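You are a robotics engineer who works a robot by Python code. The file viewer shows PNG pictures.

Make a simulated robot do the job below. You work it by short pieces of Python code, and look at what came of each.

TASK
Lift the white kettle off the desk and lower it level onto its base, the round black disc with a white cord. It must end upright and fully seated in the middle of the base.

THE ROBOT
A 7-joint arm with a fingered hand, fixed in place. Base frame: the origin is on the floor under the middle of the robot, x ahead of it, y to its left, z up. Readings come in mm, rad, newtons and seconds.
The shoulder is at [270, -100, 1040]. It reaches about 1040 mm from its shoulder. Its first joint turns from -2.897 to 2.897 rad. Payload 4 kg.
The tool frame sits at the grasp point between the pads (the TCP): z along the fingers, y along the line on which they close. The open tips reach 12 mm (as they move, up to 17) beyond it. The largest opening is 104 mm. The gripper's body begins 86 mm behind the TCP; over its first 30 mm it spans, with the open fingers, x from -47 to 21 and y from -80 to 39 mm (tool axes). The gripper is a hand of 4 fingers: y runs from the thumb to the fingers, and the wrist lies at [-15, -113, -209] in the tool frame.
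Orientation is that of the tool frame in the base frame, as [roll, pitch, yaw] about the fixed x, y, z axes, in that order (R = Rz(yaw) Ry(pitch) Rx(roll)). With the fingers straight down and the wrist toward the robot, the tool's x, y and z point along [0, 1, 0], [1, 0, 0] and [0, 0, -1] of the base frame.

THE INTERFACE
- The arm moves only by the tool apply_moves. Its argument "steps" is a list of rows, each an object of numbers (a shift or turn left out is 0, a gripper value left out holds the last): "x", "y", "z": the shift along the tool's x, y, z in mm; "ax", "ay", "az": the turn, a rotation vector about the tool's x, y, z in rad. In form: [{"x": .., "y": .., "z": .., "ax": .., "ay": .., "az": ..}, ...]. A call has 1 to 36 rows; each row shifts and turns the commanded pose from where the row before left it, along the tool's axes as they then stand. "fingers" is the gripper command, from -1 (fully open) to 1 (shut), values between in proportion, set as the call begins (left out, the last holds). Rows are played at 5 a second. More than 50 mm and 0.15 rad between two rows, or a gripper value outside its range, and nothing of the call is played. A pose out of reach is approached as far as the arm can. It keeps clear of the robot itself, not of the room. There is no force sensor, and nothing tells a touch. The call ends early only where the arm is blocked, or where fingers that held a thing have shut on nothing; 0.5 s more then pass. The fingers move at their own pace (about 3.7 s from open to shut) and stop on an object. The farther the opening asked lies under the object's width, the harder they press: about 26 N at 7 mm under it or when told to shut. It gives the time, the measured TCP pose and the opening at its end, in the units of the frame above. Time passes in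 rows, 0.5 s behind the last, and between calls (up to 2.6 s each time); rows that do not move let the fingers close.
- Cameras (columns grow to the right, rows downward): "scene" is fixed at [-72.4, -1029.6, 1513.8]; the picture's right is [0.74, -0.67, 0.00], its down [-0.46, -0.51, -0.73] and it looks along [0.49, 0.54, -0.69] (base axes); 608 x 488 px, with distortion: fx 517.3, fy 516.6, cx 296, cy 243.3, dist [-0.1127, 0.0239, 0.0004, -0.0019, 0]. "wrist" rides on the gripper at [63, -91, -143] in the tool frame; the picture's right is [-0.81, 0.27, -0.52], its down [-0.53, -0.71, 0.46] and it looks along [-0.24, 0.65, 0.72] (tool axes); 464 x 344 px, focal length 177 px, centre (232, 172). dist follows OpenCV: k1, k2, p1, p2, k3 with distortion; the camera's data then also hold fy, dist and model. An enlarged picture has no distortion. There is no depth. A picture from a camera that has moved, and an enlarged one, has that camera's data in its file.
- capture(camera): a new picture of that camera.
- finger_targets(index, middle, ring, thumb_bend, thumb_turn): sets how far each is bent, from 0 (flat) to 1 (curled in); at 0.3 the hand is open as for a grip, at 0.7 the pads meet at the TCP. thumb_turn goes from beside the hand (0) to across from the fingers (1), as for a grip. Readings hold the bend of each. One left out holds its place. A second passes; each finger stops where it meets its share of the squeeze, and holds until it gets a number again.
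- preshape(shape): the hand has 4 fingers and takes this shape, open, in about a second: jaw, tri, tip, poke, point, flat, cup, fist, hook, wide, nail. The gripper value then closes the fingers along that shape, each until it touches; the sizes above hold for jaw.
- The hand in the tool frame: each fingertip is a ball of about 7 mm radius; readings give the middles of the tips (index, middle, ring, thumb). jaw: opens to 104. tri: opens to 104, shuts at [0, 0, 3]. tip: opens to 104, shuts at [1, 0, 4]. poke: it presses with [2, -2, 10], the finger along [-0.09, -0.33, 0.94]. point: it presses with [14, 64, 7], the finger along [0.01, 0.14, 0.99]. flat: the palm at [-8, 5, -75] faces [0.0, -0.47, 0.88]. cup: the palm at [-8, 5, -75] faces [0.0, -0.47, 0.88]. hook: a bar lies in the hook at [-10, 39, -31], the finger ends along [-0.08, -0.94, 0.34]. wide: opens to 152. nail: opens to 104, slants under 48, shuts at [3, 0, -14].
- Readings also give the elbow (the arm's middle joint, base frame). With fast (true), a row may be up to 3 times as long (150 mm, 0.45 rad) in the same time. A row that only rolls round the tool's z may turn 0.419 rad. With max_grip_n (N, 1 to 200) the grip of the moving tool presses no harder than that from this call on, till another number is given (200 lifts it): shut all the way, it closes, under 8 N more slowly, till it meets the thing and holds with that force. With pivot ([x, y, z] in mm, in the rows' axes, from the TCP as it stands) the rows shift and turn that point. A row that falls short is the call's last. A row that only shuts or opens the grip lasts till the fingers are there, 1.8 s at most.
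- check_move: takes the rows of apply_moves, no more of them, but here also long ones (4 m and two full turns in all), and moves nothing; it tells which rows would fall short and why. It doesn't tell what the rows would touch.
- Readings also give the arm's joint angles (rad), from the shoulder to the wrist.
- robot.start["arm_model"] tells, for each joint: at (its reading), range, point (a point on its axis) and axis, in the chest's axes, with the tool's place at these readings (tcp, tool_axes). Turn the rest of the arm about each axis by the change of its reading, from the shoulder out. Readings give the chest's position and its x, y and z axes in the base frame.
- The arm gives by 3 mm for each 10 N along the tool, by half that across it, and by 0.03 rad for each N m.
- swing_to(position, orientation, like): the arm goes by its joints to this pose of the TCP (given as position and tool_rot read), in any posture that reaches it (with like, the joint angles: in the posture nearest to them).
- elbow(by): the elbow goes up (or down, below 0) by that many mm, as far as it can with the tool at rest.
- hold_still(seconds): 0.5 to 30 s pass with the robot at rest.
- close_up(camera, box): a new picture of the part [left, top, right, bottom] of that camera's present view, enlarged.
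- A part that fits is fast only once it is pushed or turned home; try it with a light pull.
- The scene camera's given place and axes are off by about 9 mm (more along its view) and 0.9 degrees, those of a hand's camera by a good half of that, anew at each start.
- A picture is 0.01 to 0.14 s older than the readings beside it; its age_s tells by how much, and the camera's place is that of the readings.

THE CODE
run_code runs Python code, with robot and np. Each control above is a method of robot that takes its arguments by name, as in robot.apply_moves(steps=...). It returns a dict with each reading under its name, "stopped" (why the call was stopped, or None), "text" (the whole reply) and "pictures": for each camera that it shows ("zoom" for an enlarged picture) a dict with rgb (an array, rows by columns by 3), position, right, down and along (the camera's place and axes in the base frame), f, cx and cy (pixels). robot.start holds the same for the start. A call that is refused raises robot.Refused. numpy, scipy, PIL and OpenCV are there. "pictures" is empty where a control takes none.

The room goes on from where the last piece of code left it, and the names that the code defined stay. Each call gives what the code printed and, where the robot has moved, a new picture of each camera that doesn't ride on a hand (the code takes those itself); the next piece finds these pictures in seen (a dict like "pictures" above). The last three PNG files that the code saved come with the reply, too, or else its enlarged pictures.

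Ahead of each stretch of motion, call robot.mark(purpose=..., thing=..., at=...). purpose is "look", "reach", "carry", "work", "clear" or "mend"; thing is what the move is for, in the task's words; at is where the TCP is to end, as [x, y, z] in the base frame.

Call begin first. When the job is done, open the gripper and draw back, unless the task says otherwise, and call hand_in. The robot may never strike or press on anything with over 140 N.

Request:
begin()

```text
The code runs in /workdir/runs/start0.
t: 0.0
position: [46.1, -514.5, 1052.5]
tool_rot: [-3.139, -0.002, 1.57]
opening: 103.7
shape: jaw
bend: [0.3, 0.3, 0.3, 0.3, 0.97]
fingertips: [[6.1, 58.3, 3.5], [-10.5, 59.1, 4.3], [-27.5, 58.5, -0.4], [-0.3, -58.8, 1.9]]
joint angles: [2.231, 0.394, -0.012, 1.698, 0.497, 1.497, -2.396]
elbow: [145.2, -256.4, 1415.0]
chest position: [270.1, -2.3, 1038.4]
chest axes: [[1.0, -0.0002, -0.0009], [0.0002, 1.0, 0.0018], [0.0009, -0.0018, 1.0]]
at 0 s; pictures: scene
```

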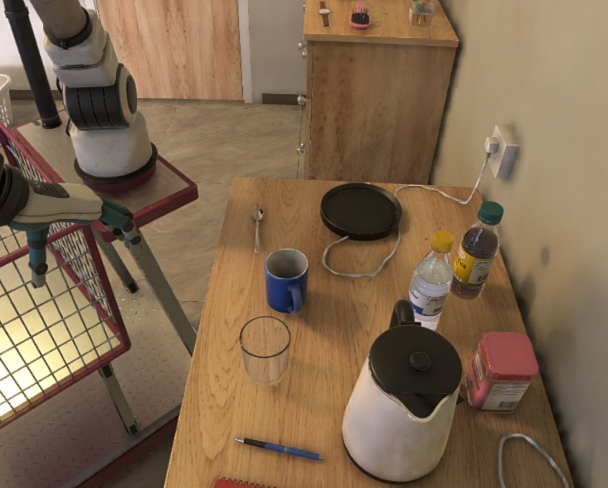

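```python
from PIL import Image
s=robot.start
print(s.keys())
print(s['arm_model'])
p=s['pictures']['scene']
print({k:v for k,v in p.items() if k!='rgb'})
def save(pic,name,sc=1):
    im=Image.fromarray(np.asarray(pic['rgb']).astype(np.uint8))
    if sc!=1: im=im.resize((int(im.width*sc),int(im.height*sc)),Image.LANCZOS)
    im.save(name)
w=robot.capture(camera='wrist')
print(w['text'])
print({k:v for k,v in w['pictures']['wrist'].items() if k!='rgb'})
save(p,'scene.png',2)
save(w['pictures']['wrist'],'w.png',2)
z=robot.close_up(camera='scene',box=[310,280,510,488])
print({k:v for k,v in z['pictures']['zoom'].items() if k!='rgb'},z['pictures']['zoom']['rgb'].shape)
save(z['pictures']['zoom'],'z.png')
```

```text
dict_keys(['stopped', 'text', 't', 'position', 'tool_rot', 'opening', 'shape', 'bend', 'fingertips', 'joint angles', 'elbow', 'chest position', 'chest axes', 'pictures', 'arm_model'])
{'at': [2.23071, 0.39427, -0.01204, 1.69908, 0.4969, 1.49697, -2.39546], 'range': [[-2.86234, 2.86234], [-1.46608, 2.05949], [-2.56563, 2.56563], [0.03491, 2.56563], [-2.86234, 2.86234], [-2.00713, 2.00713], [-3.00197, 3.00197]], 'point': [[-0.8, -98.4, -142.9], [-1.0, -98.1, 1.1], [-31.0, -136.5, 118.6], [-124.2, -255.1, 377.4], [-201.5, -352.3, 352.1], [-339.7, -525.7, 224.7], [-297.5, -525.9, 168.9]], 'axis': [[0.0009, -0.0018, -1.0], [0.79, -0.6131, 0.0018], [-0.2363, -0.3018, 0.9236], [0.7832, -0.6218, -0.0028], [-0.5402, -0.6781, -0.4983], [0.5416, -0.7334, 0.4109], [0.6025, -0.0022, -0.7981]], 'slides': [False, False, False, False, False, False, False], 'tcp': [-226.0, -511.3, 15.6], 'tool_axes': [[0.0002, 1.0, -0.0026], [1.0, -0.0002, 0.0009], [0.0009, -0.0026, -1.0]]}
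{'position': array([  -72.4, -1029.6,  1513.8]), 'right': array([ 0.7444, -0.6677,  0.    ]), 'down': array([-0.4578, -0.5104, -0.728 ]), 'along': array([ 0.486 ,  0.5419, -0.6856]), 'f': 517.3, 'cx': 296.0, 'cy': 243.3, 'fy': 516.6, 'dist': array([-0.1127,  0.0239,  0.0004, -0.0019,  0.    ]), 'model': 'radial', 'age_s': 0.095}
taken
{'position': array([ -44.9, -451.9, 1195.4]), 'right': array([ 0.2762, -0.8111,  0.5156]), 'down': array([-0.7135, -0.5324, -0.4555]), 'along': array([ 0.6439, -0.2421, -0.7258]), 'f': 177.0, 'cx': 232.0, 'cy': 172.0, 'age_s': 0.097}
{'position': array([  -72.4, -1029.6,  1513.8]), 'right': array([ 0.7444, -0.6677,  0.    ]), 'down': array([-0.4578, -0.5104, -0.728 ]), 'along': array([ 0.486 ,  0.5419, -0.6856]), 'f': 1143.8, 'cx': 40.0, 'cy': -81.3, 'age_s': 0.095} (486, 608, 3)
at 0 s; pictures: scene.png, w.png, z.png
```

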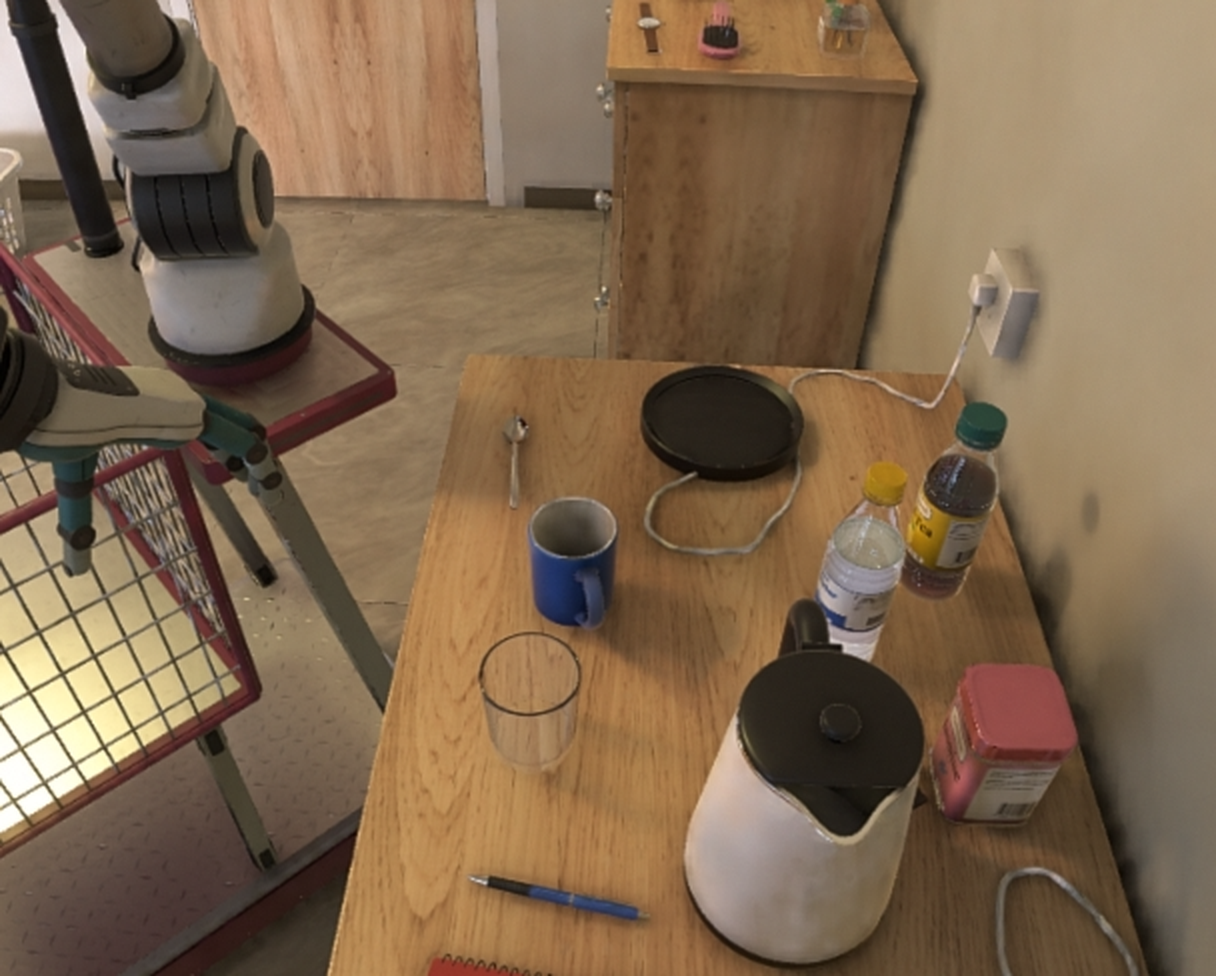

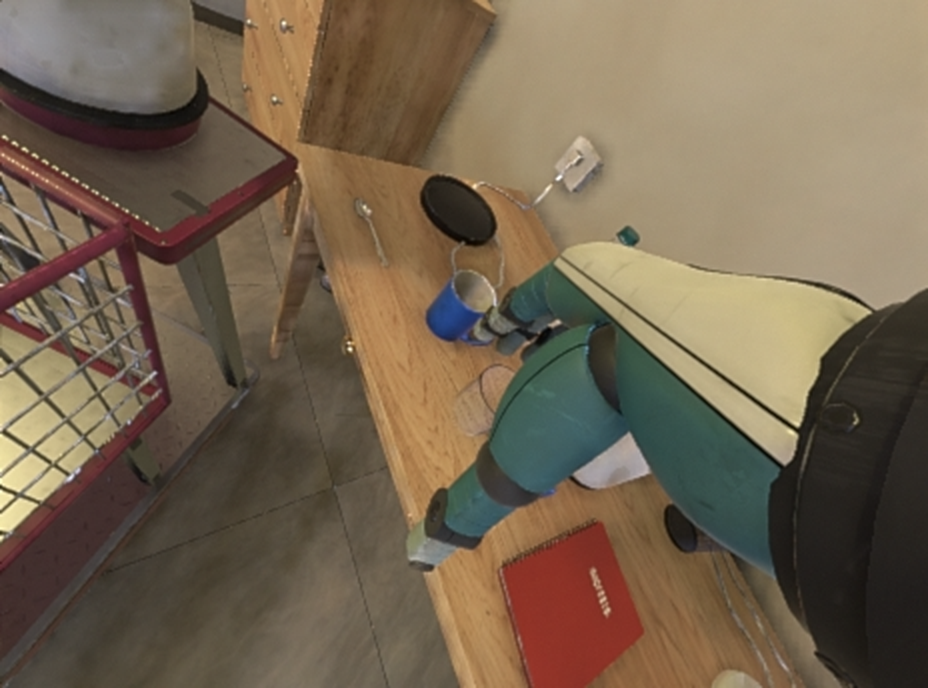

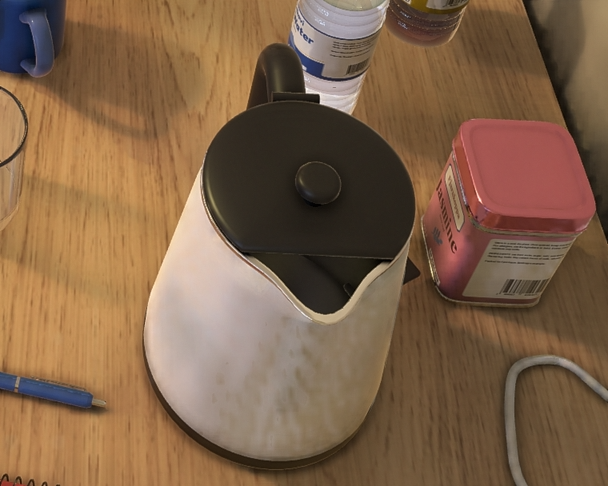

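```python
import cv2
from scipy.spatial.transform import Rotation as Rot
W0=w['pictures']['wrist']; S0=p
def zoom(cam,box,name=None):
    z=robot.close_up(camera=cam,box=box)['pictures']['zoom']
    if name: save(z,name)
    return z
zk=z['pictures']['zoom']
zb=zoom('scene',[305,165,425,261]); save(zb,'zb.png',2)
zh=zoom('scene',[360,285,460,365]); save(zh,'zh.png',2)
zwb=zoom('wrist',[165,60,315,180]); save(zwb,'zwb.png',2)
for q in (zb,zh,zwb): print({k:v for k,v in q.items() if k!='rgb'},q['rgb'].shape)
```

```text
{'position': array([  -72.4, -1029.6,  1513.8]), 'right': array([ 0.7444, -0.6677,  0.    ]), 'down': array([-0.4578, -0.5104, -0.728 ]), 'along': array([ 0.486 ,  0.5419, -0.6856]), 'f': 2589.0, 'cx': -45.3, 'cy': 396.8, 'age_s': 0.095} (486, 608, 3)
{'position': array([  -72.4, -1029.6,  1513.8]), 'right': array([ 0.7444, -0.6677,  0.    ]), 'down': array([-0.4578, -0.5104, -0.728 ]), 'along': array([ 0.486 ,  0.5419, -0.6856]), 'f': 3051.5, 'cx': -378.7, 'cy': -246.5, 'age_s': 0.095} (486, 608, 3)
{'position': array([ -44.9, -451.9, 1195.4]), 'right': array([ 0.2762, -0.8111,  0.5156]), 'down': array([-0.7135, -0.5324, -0.4555]), 'along': array([ 0.6439, -0.2421, -0.7258]), 'f': 507.4, 'cx': 209.1, 'cy': 321.1, 'age_s': 0.097} (344, 464, 3)
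at 0 s; pictures: zb.png, zh.png, zwb.png
```

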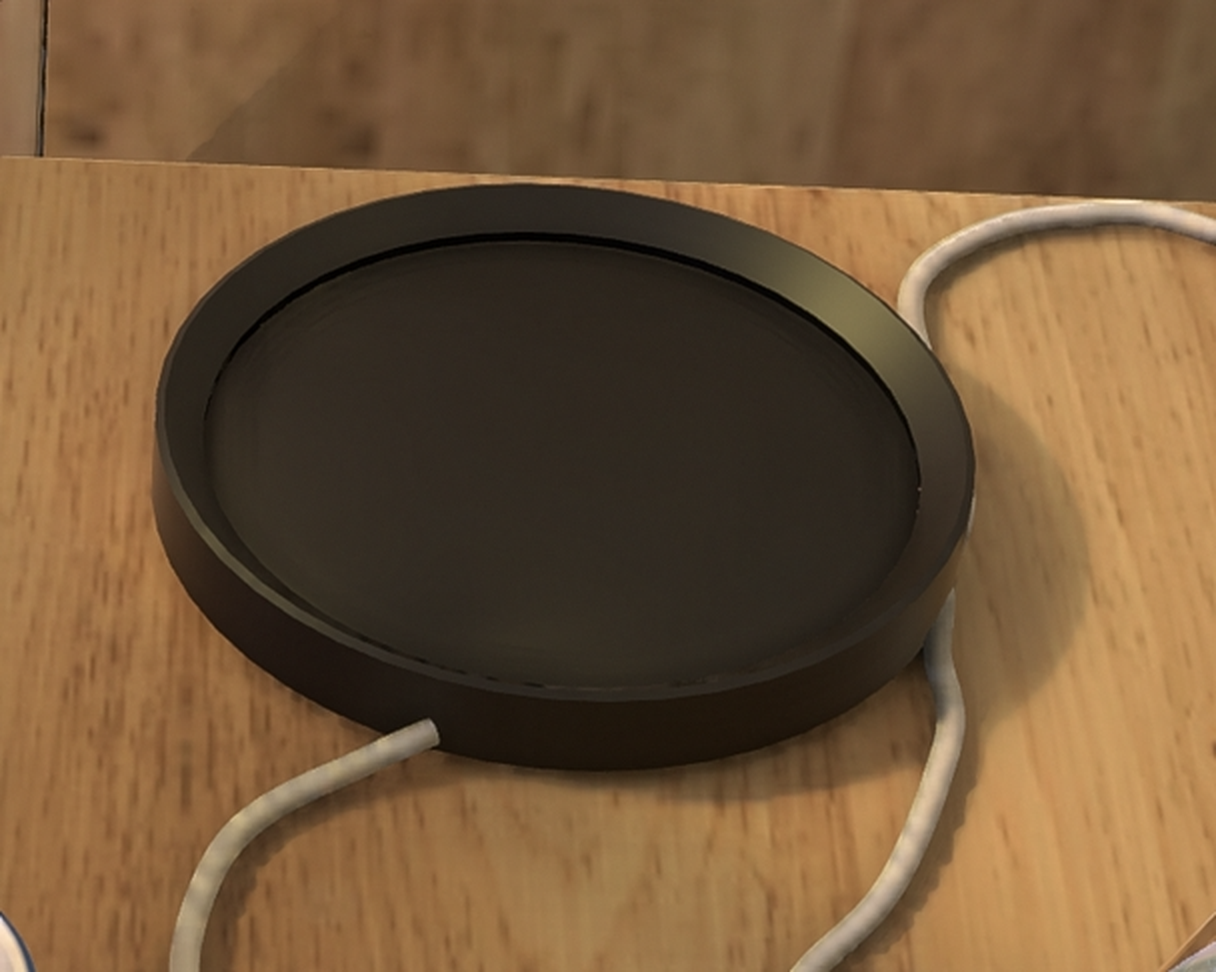

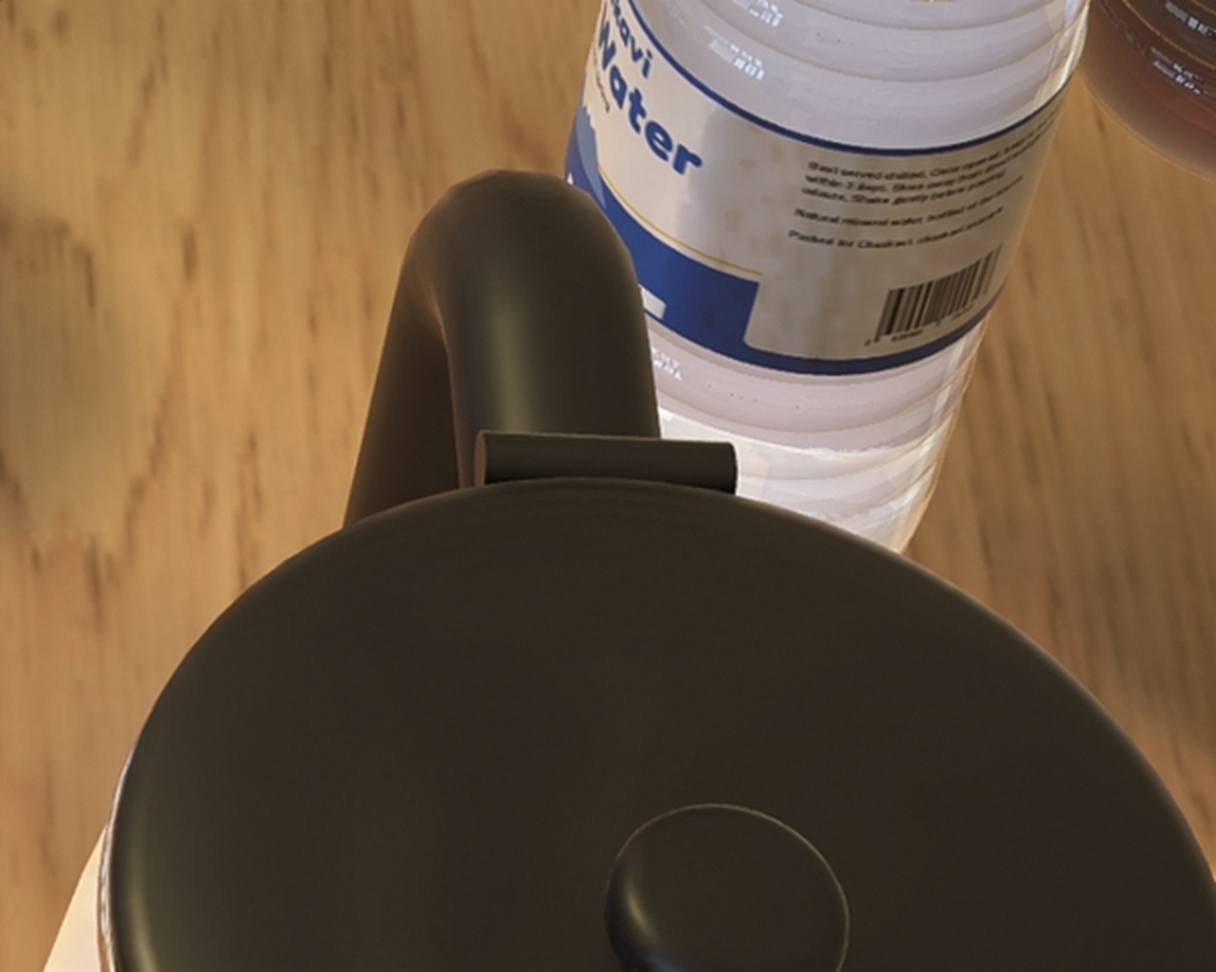

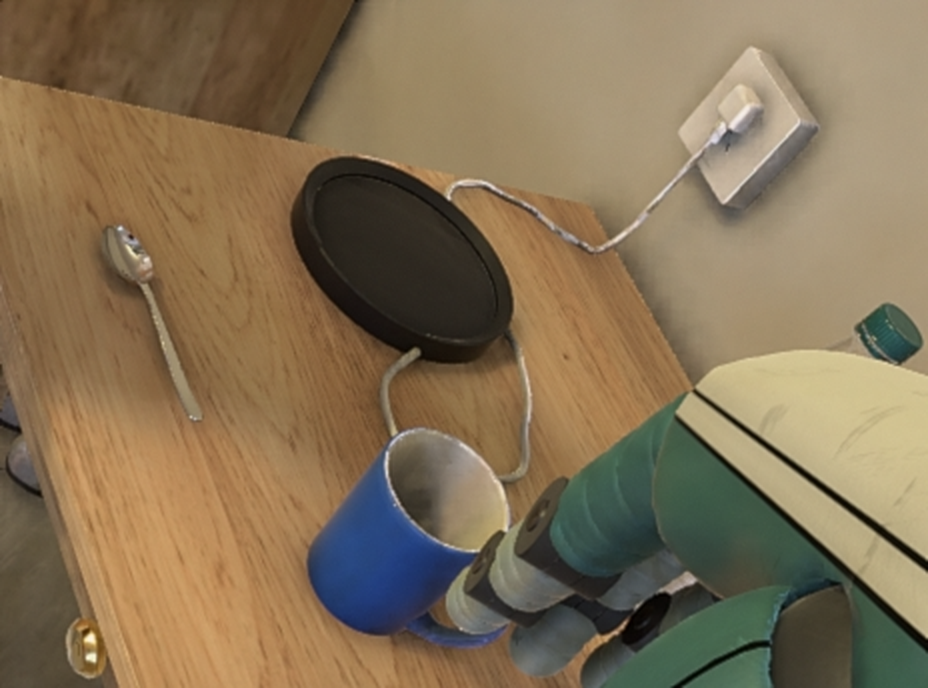

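```python
def ray(pic,u,v):
    fx=pic['f']; fy=pic.get('fy',fx)
    if 'dist' in pic and pic['dist'] is not None:
        K=np.array([[fx,0,pic['cx']],[0,fy,pic['cy']],[0,0,1]])
        x,y=cv2.undistortPoints(np.array([[[u,v]]],float),K,np.array(pic['dist'],float)).ravel()
    else:
        x=(u-pic['cx'])/fx; y=(v-pic['cy'])/fy
    d=x*np.array(pic['right'])+y*np.array(pic['down'])+np.array(pic['along'])
    return np.array(pic['position'],float),d/np.linalg.norm(d)
def proj(pic,P):
    P=np.atleast_2d(P).astype(float)-np.array(pic['position'])
    M=np.array([pic['right'],pic['down'],pic['along']])
    c=P@M.T; x=c[:,0]/c[:,2]; y=c[:,1]/c[:,2]
    if 'dist' in pic and pic['dist'] is not None:
        k1,k2,p1,p2,k3=pic['dist']; r2=x*x+y*y; k=1+k1*r2+k2*r2*r2+k3*r2**3
        x,y=x*k+2*p1*x*y+p2*(r2+2*x*x), y*k+p1*(r2+2*y*y)+2*p2*x*y
    return np.stack([pic['cx']+pic['f']*x,pic['cy']+pic.get('fy',pic['f'])*y],1)
def tri(*obs):
    A=np.zeros((3,3));b=np.zeros(3);rs=[ray(*o) for o in obs]
    for o,d in rs:
        M=np.eye(3)-np.outer(d,d);A+=M;b+=M@o
    P=np.linalg.solve(A,b)
    return P.round(1),[round(float(np.linalg.norm(np.cross(P-o,d))),1) for o,d in rs]
def onz(pic,u,v,z):
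    o,d=ray(pic,u,v); return o+d*(z-o[2])/d[2]
print('cord at base',tri((zb,435/2,732/2),(zwb,417/2,352/2)))
print('spoon end',tri((S0,514/2,506/2),(zwb,196/2,418/2)))
print('desk corner L',tri((S0,468/2,355/2),(W0,297/2,142/2)))
print('desk corner R',tri((S0,957/2,375/2),(zwb,591/2,205/2)))
print('cord low',tri((S0,928/2,405/2),(zwb,596/2,250/2)))
print('mug top',tri((S0,573/2,527/2),(zwb,448/2,490/2)))
print('green cap',tri((S0,984/2,417/2),(zwb,898/2,326/2)))
print('base ctr',tri((zb,565/2,440/2),(zwb,408/2,250/2)))
print('notebook corner',tri((S0,433/2,958/2),(W0,501/2,570/2)))
zn=zoom('scene',[190,408,340,488]); save(zn,'zn.png',2)
zwn=zoom('wrist',[210,190,370,310]); save(zwn,'zwn.png',2)
zf=zoom('scene',[0,160,170,300]); save(zf,'zf.png',2)
```

```text
cord at base (array([ 537.6, -513. ,  785.6]), [0.1, 0.1])
spoon end (array([ 366.6, -422.4,  785.3]), [0.2, 0.2])
desk corner L (array([ 476.7, -199.7,  796. ]), [2.0, 2.0])
desk corner R (array([ 904. , -594.7,  776.7]), [1.2, 1.2])
cord low (array([ 815.8, -610.2,  787.6]), [0.7, 0.7])
mug top (array([ 338.9, -546.5,  869.3]), [1.1, 1.1])
green cap (array([ 616.2, -756.7,  970. ]), [0.1, 0.1])
base ctr (array([ 620.1, -472.2,  793.3]), [0.3, 0.3])
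notebook corner (array([  43.2, -737.9,  782. ]), [5.1, 5.1])
at 0 s; pictures: zn.png, zwn.png, zf.png
```

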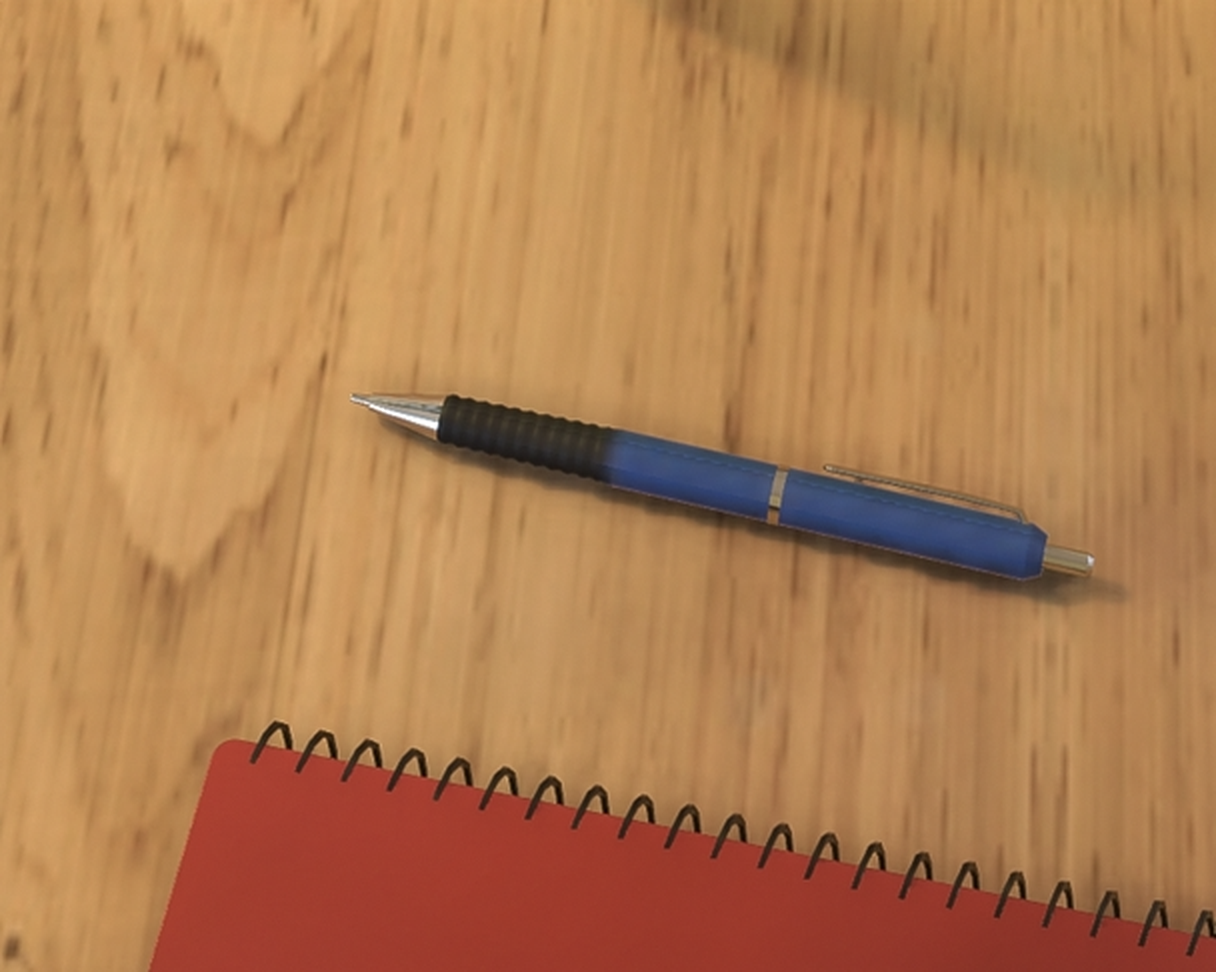

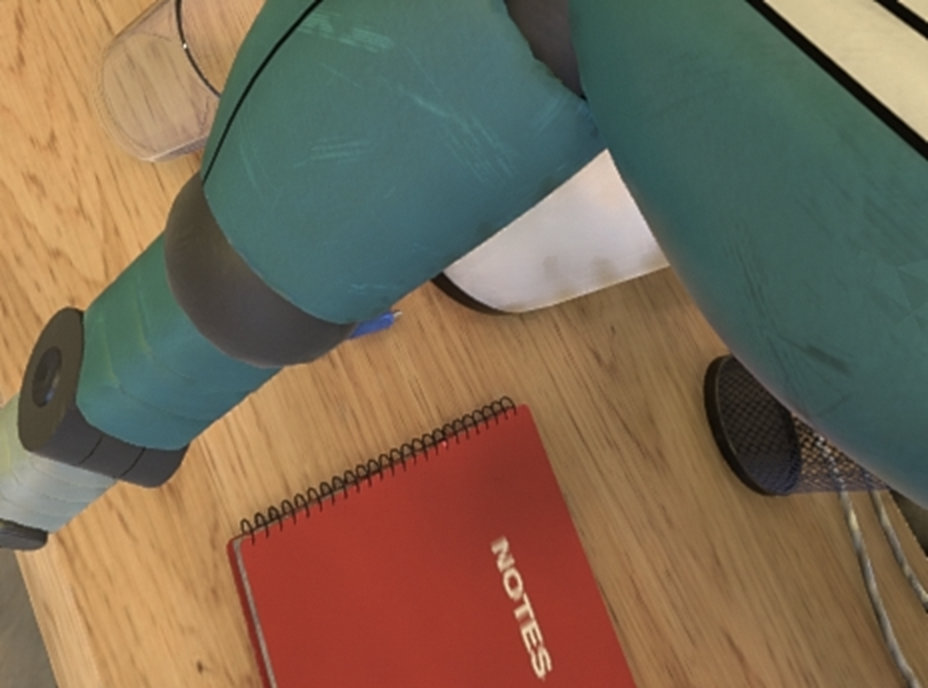

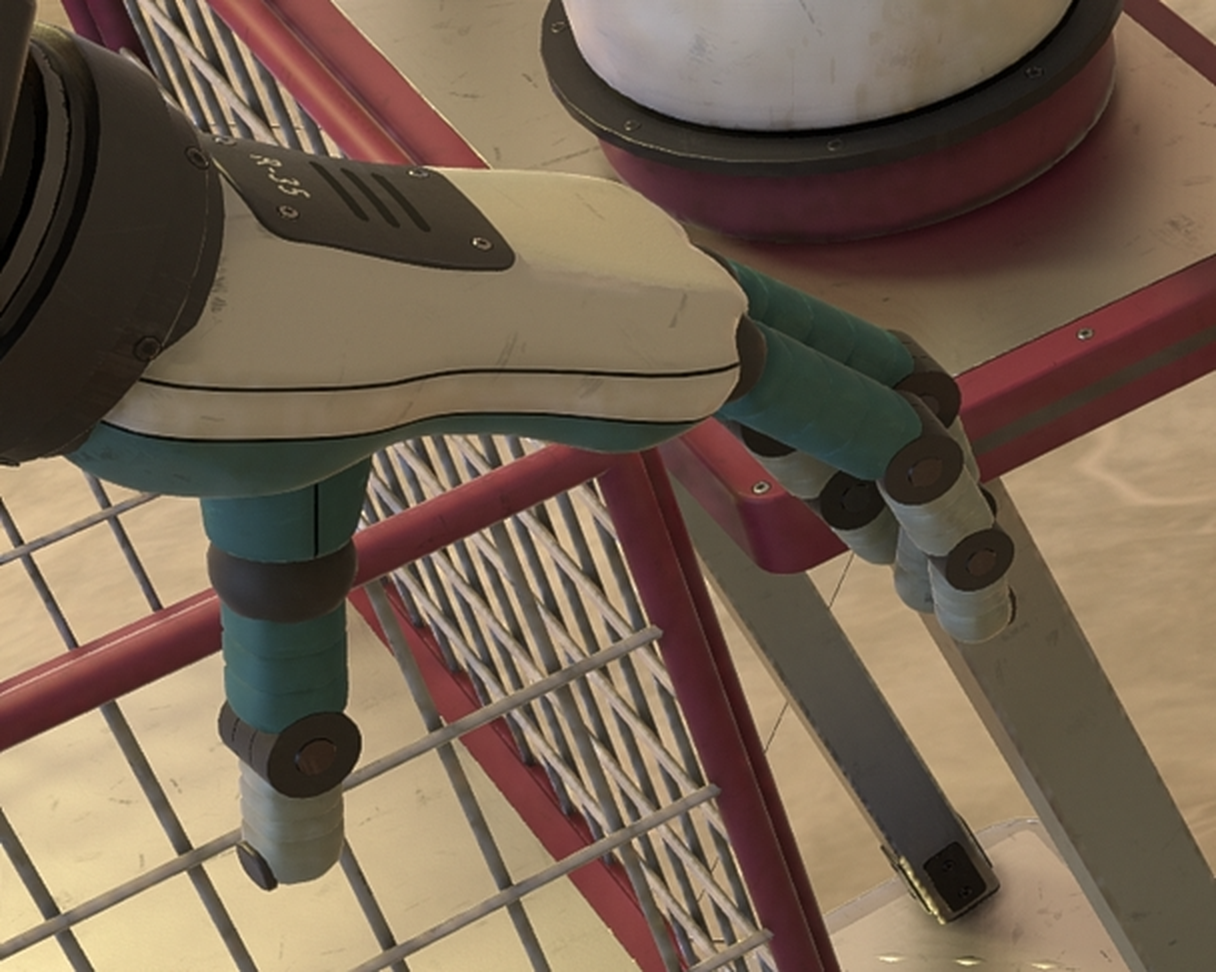

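```python
from scipy.optimize import least_squares
print('pen end',tri((zn,1093/2,563/2),(zwn,401/2,314/2)))
print('spiral 1 hole',tri((zn,253/2,762/2),(zwn,252/2,542/2)))
def pose(r):
    return np.array(r['position'],float),Rot.from_euler('xyz',r['tool_rot']).as_matrix()
P0,R0=pose(s)
for t in s['fingertips']: print(proj(zf,P0+R0@np.array(t))*2)
def fitc(pts):
    pts=np.array(pts)[:,:2]
    A=np.c_[2*pts,np.ones(len(pts))]; b=(pts**2).sum(1)
    c=np.linalg.lstsq(A,b,rcond=None)[0]; r=np.sqrt(c[2]+c[0]**2+c[1]**2)
    return c[:2].round(1),round(r,1),round(np.std(np.linalg.norm(pts-c[:2],axis=1)),2)
zk1=zoom('scene',[355,315,480,425]); save(zk1,'zk1.png',2)
zk2=zoom('scene',[335,388,465,488]); save(zk2,'zk2.png',2)
```

```text
pen end (array([ 179.5, -815.9,  777.2]), [3.6, 3.6])
spiral 1 hole (array([  46.2, -744.8,  782.2]), [5.4, 5.4])
[[968.45510436 536.81312069]]
[[1014.97419036  580.7188371 ]]
[[1051.70455063  609.59050171]]
[[402.53260859 839.19462189]]
at 0 s; pictures: zk1.png, zk2.png
```

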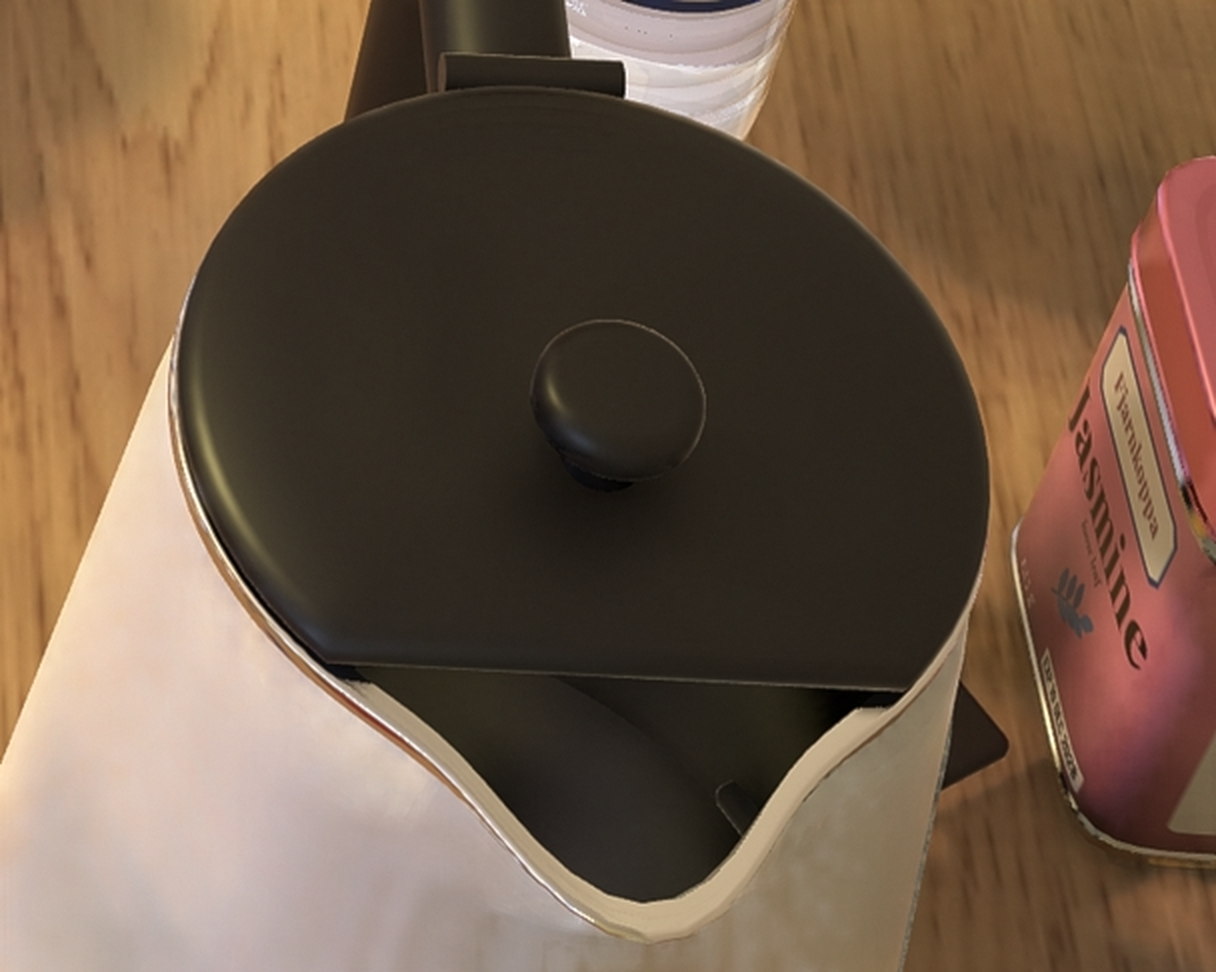

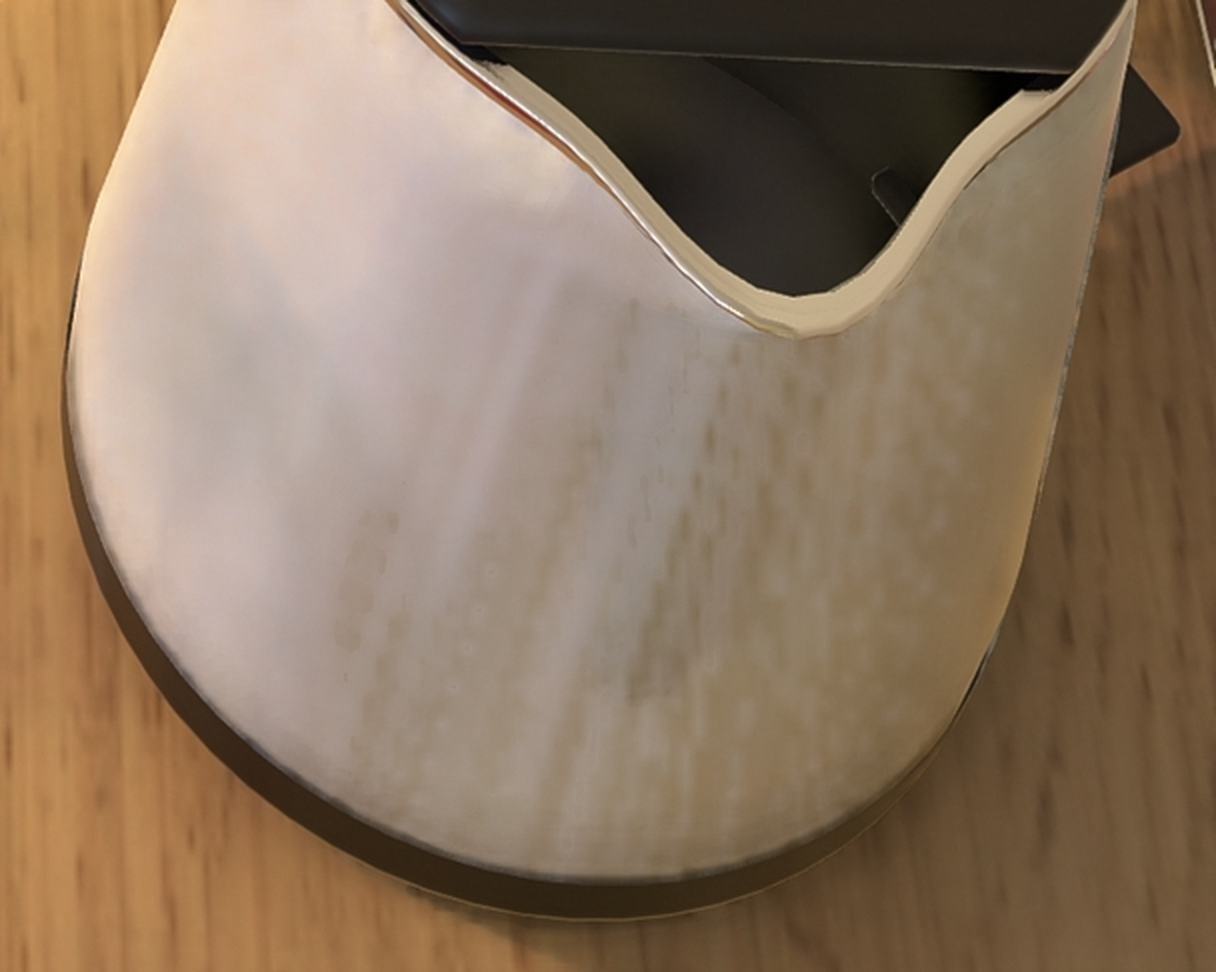

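```python
zt=zoom('scene',[0,225,100,305]); save(zt,'zt.png',2)
zr=zoom('scene',[75,190,175,270]); save(zr,'zr.png',2)
zwf=zoom('wrist',[170,130,330,300]); 
im=cv2.resize(np.asarray(zwf['rgb']).astype(np.uint8),None,fx=3,fy=3,interpolation=cv2.INTER_CUBIC)
for t in s['fingertips']:
    X=P0+R0@np.array(t); u=proj(zwf,X)[0]*3; r=7*zwf['f']*3/((X-zwf['position'])@zwf['along'])
    cv2.circle(im,tuple(int(a) for a in u),int(r),(255,0,0),1); print(u,r)
    print(proj(zt,X)*2,proj(zr,X)*2, 7*zr['f']*2/((X-zr['position'])@zr['along']))
Image.fromarray(im).save('zwf.png')
```

```text
[644.15865713 206.91894413] 34.79640553959629
[[1620.78655956  160.74172256]] [[731.55482578 571.95596429]] 61.74775921096398
[707.1644839  250.07345257] 33.989790919547055
[[1699.27978194  234.8253183 ]] [[813.09102597 648.9115881 ]] 62.47893320363231
[784.72546437 285.75656041] 33.93720064532472
[[1761.25615732  283.54145152]] [[877.47006402 699.51631893]] 63.670604943521234
[474.62973348 837.37313666] 53.37470605998087
[[665.88645014 670.9602255 ]] [[-260.36427396 1101.95430979]] 67.8316487099622
at 0 s; pictures: zt.png, zr.png, zwf.png
```

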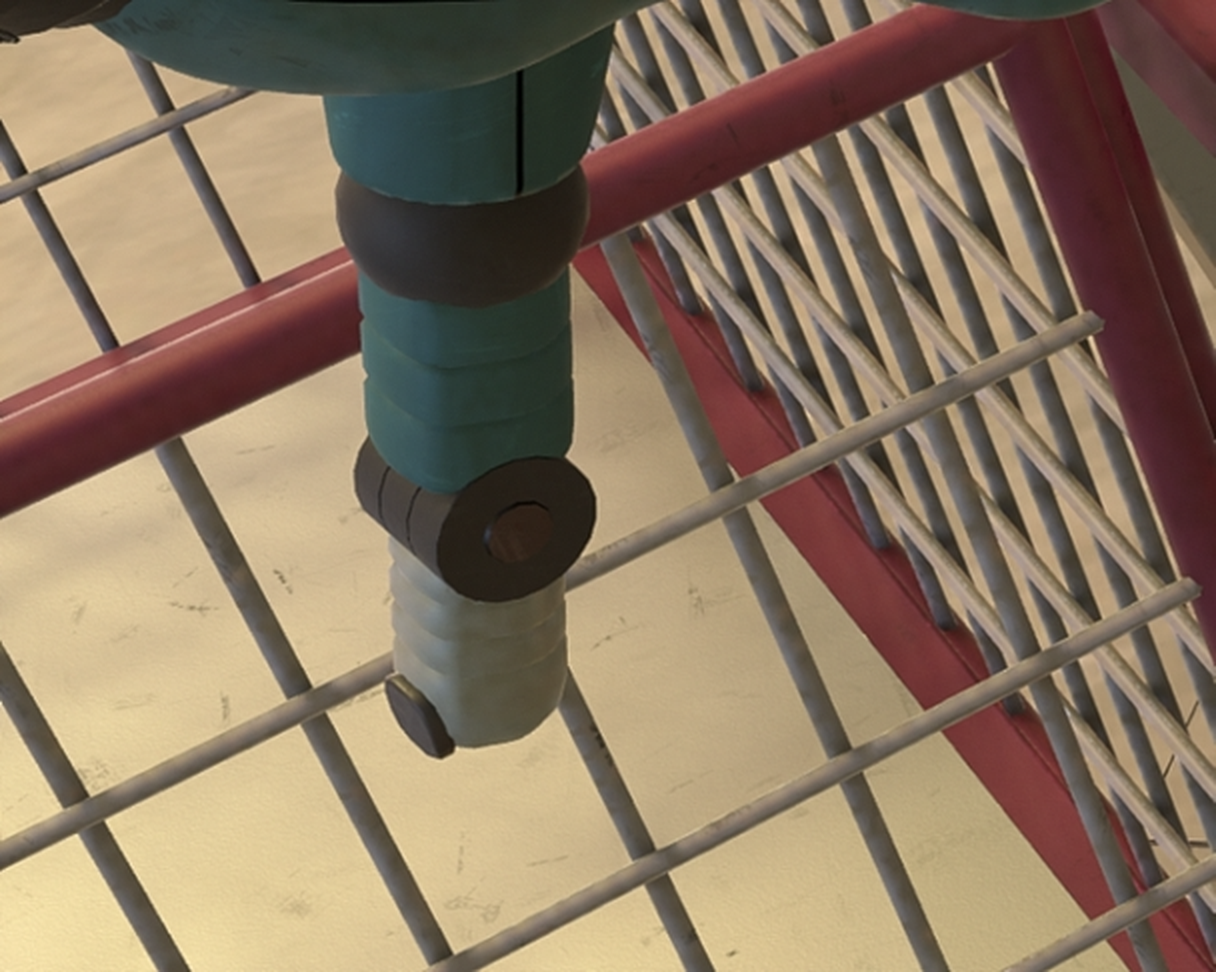

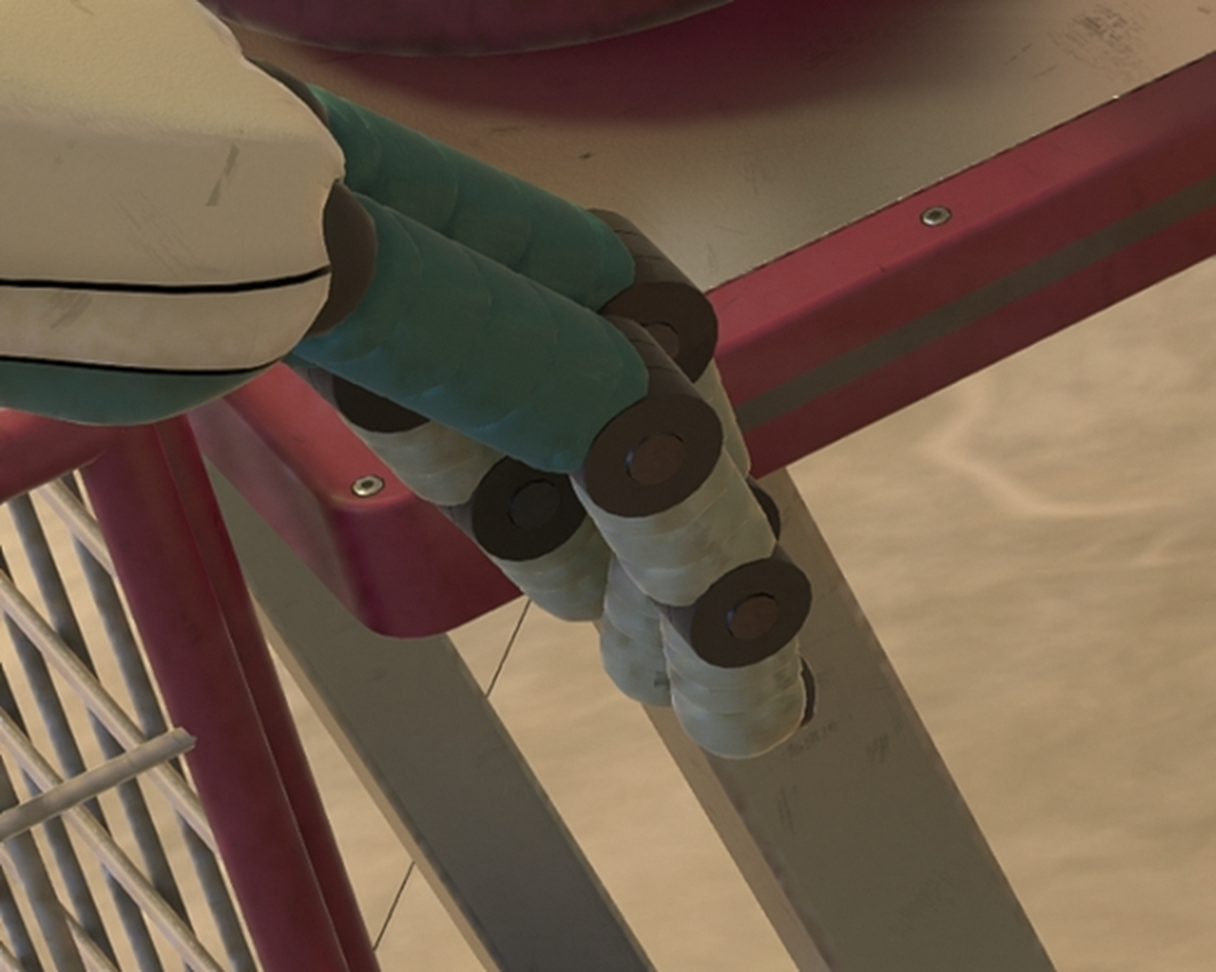

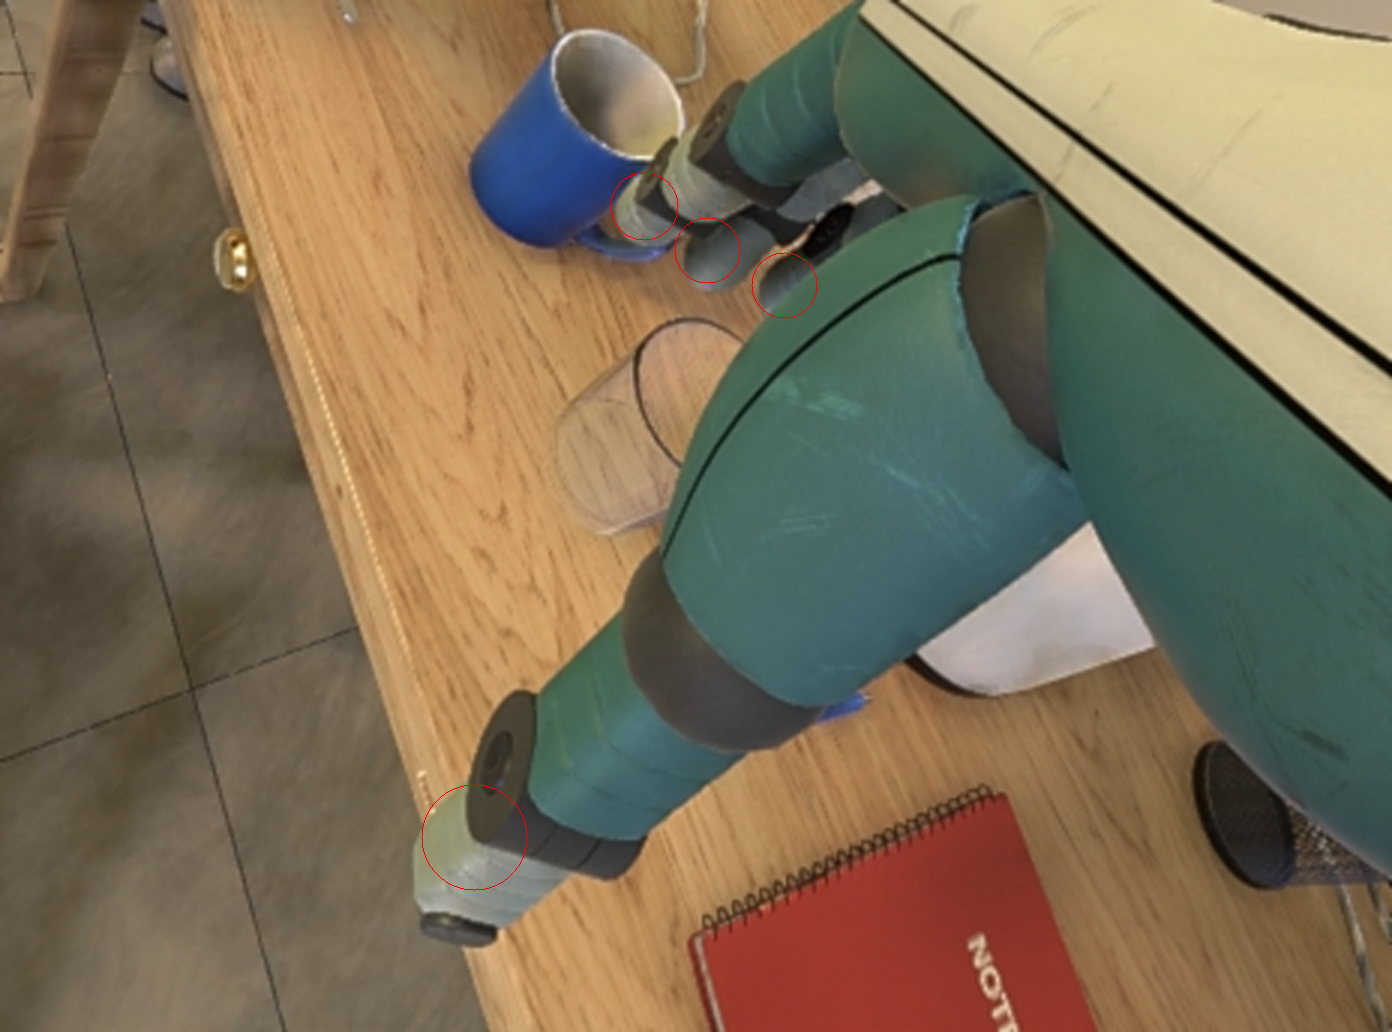

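```python
def orth(M):
    U,_,Vt=np.linalg.svd(M); return U@Vt
def corr(pic,d):
    q=dict(pic); M=orth(np.array([pic['right'],pic['down'],pic['along']]).T)
    q['position']=np.array(pic['position'])+M@d[:3]
    M2=M@Rot.from_rotvec(d[3:]).as_matrix()
    q['right'],q['down'],q['along']=M2.T
    return q
def is_scene(pic): return np.linalg.norm(np.array(pic['position'])-S0['position'])<1
cal={'s':np.zeros(6),'w':np.zeros(6)}
def C(pic,c=None):
    c=c or cal
    return corr(pic,c['s'] if is_scene(pic) else c['w'])
tips=[P0+R0@np.array(t) for t in s['fingertips']]
known=[(zt,478/2,672/2,tips[3],1.5),(zr,738/2,695/2,tips[2],1.5),(zr,668/2,642/2,tips[1],1.5),(zr,580/2,560/2,tips[0],2),
       (zwf,647/3,208/3,tips[0],1.5),(zwf,714/3,255/3,tips[1],1.5),(zwf,793/3,292/3,tips[2],1.5),(zwf,472/3,858/3,tips[3],2)]
feats=[([(zb,435/2,732/2),(zwb,417/2,352/2)],None,2),
 ([(S0,514/2,506/2),(zwb,196/2,418/2)],5,2),
 ([(S0,957/2,375/2),(zwb,591/2,205/2)],0,4),
 ([(S0,468/2,355/2),(W0,297/2,142/2)],0,6),
 ([(S0,573/2,527/2),(zwb,448/2,490/2)],None,2),
 ([(S0,984/2,417/2),(zwb,898/2,326/2)],None,2),
 ([(zn,1093/2,563/2),(zwn,401/2,314/2)],5,1),
 ([(zn,253/2,762/2),(zwn,252/2,542/2)],None,1)]
def perp(pic,u,v,X):
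    o,d=ray(pic,u,v); e=(X-o)-d*((X-o)@d); return e
def tri_raw(obs):
    A=np.zeros((3,3));b=np.zeros(3)
    for o,d in [ray(*o) for o in obs]:
        M=np.eye(3)-np.outer(d,d);A+=M;b+=M@o
    return np.linalg.solve(A,b)
def res(x):
    c={'s':x[:6],'w':x[6:12]}; r=[x[:3]/np.array([6,6,10]),x[3:6]/0.010,x[6:9]/3.5,x[9:12]/0.006]
    for pic,u,v,X,sg in known: r.append(perp(C(pic,c),u,v,X)/sg)
    for obs,h,sg in feats:
        ob=[(C(a,c),u,v) for a,u,v in obs]; X=tri_raw(ob)
        for o in ob: r.append(perp(*o,X)/sg)
        if h is not None: r.append([(X[2]-x[12]-h)/(2*sg)])
    return np.concatenate(r)
x0=np.r_[np.zeros(12),775]
sol=least_squares(res,x0,x_scale=np.r_[[1]*3,[.002]*3,[1]*3,[.002]*3,1])
print(sol.x.round(4),sol.cost)
cal={'s':sol.x[:6],'w':sol.x[6:12]}; ZD=sol.x[12]
for obs,h,sg in feats: print(tri(*[(C(a),u,v) for a,u,v in obs]))
kb=[(62,400),(75,520),(120,630),(200,735),(320,840),(450,900),(600,921),(750,897),(860,840),(940,745)]
print('kettle bottom',fitc([onz(C(zk2),u/2,v/2,ZD) for u,v in kb]))
lid=[(178,380),(195,275),(260,180),(345,122),(440,93),(520,86),(625,99),(745,140),(860,222),(945,330),(988,470),(975,590),(930,665),(200,500),(260,600)]
for h in (170,180,190,200,210,220): print(h,fitc([onz(C(zk1),u/2,v/2,ZD+h) for u,v in lid]))
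brim=[(157,410),(185,320),(260,252),(380,203),(530,183),(680,202),(800,248),(900,318),(960,400),(972,490),(930,585),(830,660),(700,695),(560,698),(420,673),(290,617),(190,525)]
for h in (15,20,25,30): print(h,fitc([onz(C(zb),u/2,v/2,ZD+h) for u,v in brim]))
bb=[(158,525),(200,610),(290,688),(380,733),(480,761),(600,771),(720,758),(830,722),(910,665)]
print('base bottom',fitc([onz(C(zb),u/2,v/2,ZD) for u,v in bb]))
```

```text
[ 5.339900e+00 -2.637000e-01  1.120390e+01 -1.500000e-03  1.000000e-02
 -1.000000e-03 -4.797000e-01 -5.046000e-01  2.568400e+00  2.400000e-03
 -9.000000e-04  1.300000e-03  7.636178e+02] 3.492363327098762
(array([ 560.2, -513.7,  770.6]), [0.1, 0.1])
(array([ 389. , -419.5,  765.8]), [0.7, 0.7])
(array([ 931.9, -597.5,  763.7]), [0.2, 0.2])
(array([ 509.7, -184. ,  769.9]), [0.0, 0.0])
(array([ 356.1, -548.5,  856.8]), [0.0, 0.0])
(array([ 630.8, -761.6,  964. ]), [0.4, 0.4])
(array([ 190. , -820.4,  769.2]), [0.3, 0.3])
(array([  55.7, -748.3,  773.9]), [0.2, 0.2])
kettle bottom (array([ 294.5, -862.2]), np.float64(78.3), np.float64(0.32))
170 (array([ 312.1, -854.4]), np.float64(61.8), np.float64(0.35))
180 (array([ 305.5, -857.4]), np.float64(60.8), np.float64(0.34))
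190 (array([ 299. , -860.4]), np.float64(59.7), np.float64(0.33))
200 (array([ 292.4, -863.4]), np.float64(58.6), np.float64(0.33))
210 (array([ 285.9, -866.4]), np.float64(57.5), np.float64(0.32))
220 (array([ 279.3, -869.4]), np.float64(56.4), np.float64(0.32))
15 (array([ 646.7, -469.9]), np.float64(90.1), np.float64(0.43))
20 (array([ 641.8, -473.7]), np.float64(89.5), np.float64(0.43))
25 (array([ 636.9, -477.5]), np.float64(88.9), np.float64(0.43))
30 (array([ 632. , -481.4]), np.float64(88.2), np.float64(0.43))
base bottom (array([ 642.9, -473.4]), np.float64(90.2), np.float64(0.2))
at 0 s; pictures: none, as the robot has not moved
```

```python
np.set_printoptions(suppress=True,precision=3,linewidth=150)
KC=np.array([294.5,-862.2,ZD])
a=onz(C(zk1),325/2,662/2,ZD+197); b=onz(C(zk1),905/2,691/2,ZD+197)
e=(b-a)/np.linalg.norm(b-a); hd=np.array([-e[1],e[0],0]); print(a,b,hd,np.degrees(np.arctan2(hd[1],hd[0])))
a=onz(C(zh),480/2,458/2,ZD+200); b=onz(C(zh),735/2,468/2,ZD+200); print('hinge',a,b,(a+b)/2-KC)
def onplane(pic,u,v,P,n):
    o,d=ray(pic,u,v); return o+d*((P-o)@n)/(d@n)
def kf(X): return np.array([(X-KC)@hd,(X-KC)@e,X[2]-ZD]).round(1)
print('cam in kettle frame',kf(C(S0)['position']))
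for nm,pic,u,v in [('knob',zk1,620,392),('spout',zk1,650,940),('hinge',zh,607,463),('bar',zh,557,425),('bar2',zh,535,280),('htop',zh,515,170)]:
    print(nm,kf(onplane(C(pic),u/2,v/2,KC,e)), kf(onz(C(pic),u/2,v/2,ZD+185)))
# fingers
def tf(X): return (R0.T@(X-P0)).round(1)
for nm,pic,u,v,x in [('ring MCP',zr,335,255,-42),('ring PIP',zr,655,460,-40),('ring DIP',zr,752,615,-37),('ring tip',zr,738,695,-27.5),('mid PIP',zr,655,342,-19),('idx DIP',zr,532,505,0),('idx PIP',zr,395,370,2),('thumb IP',zt,520,533,-10),('thumb MCP',zt,462,215,0)]:
    print(nm,tf(onplane(C(pic),u/2,v/2,P0+R0[:,0]*x,R0[:,0])))
for nm,pic,u,v,x in [('idx PIP',zwf,714,122,19),('idx DIP',zwf,657,170,15),('thumb IP',zwf,497,765,10)]:
    print(nm,tf(onplane(C(pic),u/3,v/3,P0+R0[:,0]*x,R0[:,0])))
for nm,u,v,h in [('yellow cap',886,475,205),('yellow cap',886,475,220),('tea bottom',932,575,0),('tin top',1018,708,110),('tin top',1018,708,125),('glass top',530,673,100),('glass bottom',533,738,0),('mug bottom',572,598,0)]:
    X=onz(C(S0),u/2,v/2,ZD+h); print(nm,X,kf(X))
```

```text
[ 235.173 -864.431  960.618] [ 291.653 -921.341  960.618] [0.71  0.704 0.   ] 44.78276241448953
hinge [ 325.629 -810.577  963.618] [ 345.689 -830.465  963.618] [ 41.159  41.679 200.   ]
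cam in kettle frame [-369.7 -134.8  742.7]
knob [-14.   -0.  222.1] [ 11.4   9.6 185. ]
spout [-82.1  -0.  196.1] [-76.3   2.7 185. ]
hinge [ 60.6  -0.  197.4] [ 70.4   3.1 185. ]
bar [ 82.6   0.  176.3] [ 75.6  -2.1 185. ]
bar2 [105.5   0.  174.8] [ 97.   -2.4 185. ]
htop [125.2  -0.  172. ] [113.9  -3.1 185. ]
ring MCP [-42.   28.5 -87. ]
ring PIP [-40.   53.1 -45.3]
ring DIP [-37.   59.5 -17.8]
ring tip [-27.5  59.1   0.4]
mid PIP [-19.   63.8 -41.5]
idx DIP [  0.   52.6 -12.5]
idx PIP [  2.   43.7 -35.6]
thumb IP [-10.  -51.7 -21.8]
thumb MCP [ -0.  -42.7 -53.5]
idx PIP [ 19.   34.8 -42.7]
idx DIP [ 15.   47.6 -16.6]
thumb IP [ 10.  -53.9 -18.7]
yellow cap [ 502.198 -750.978  968.618] [225.8  67.4 205. ]
yellow cap [ 486.434 -758.677  983.618] [209.2  61.7 220. ]
tea bottom [ 632.921 -762.876  763.618] [310.2 167.9   0. ]
tin top [ 466.294 -923.915  873.618] [ 78.5 164.8 110. ]
tin top [ 453.749 -926.358  888.618] [ 67.8 157.7 125. ]
glass top [ 224.038 -648.448  863.618] [ 100.6 -201.4  100. ]
glass bottom [ 227.579 -642.682  763.618] [ 107.1 -203.    -0. ]
mug bottom [ 353.589 -549.269  763.618] [ 262.4 -180.5    0. ]
at 0 s; pictures: none, as the robot has not moved
```

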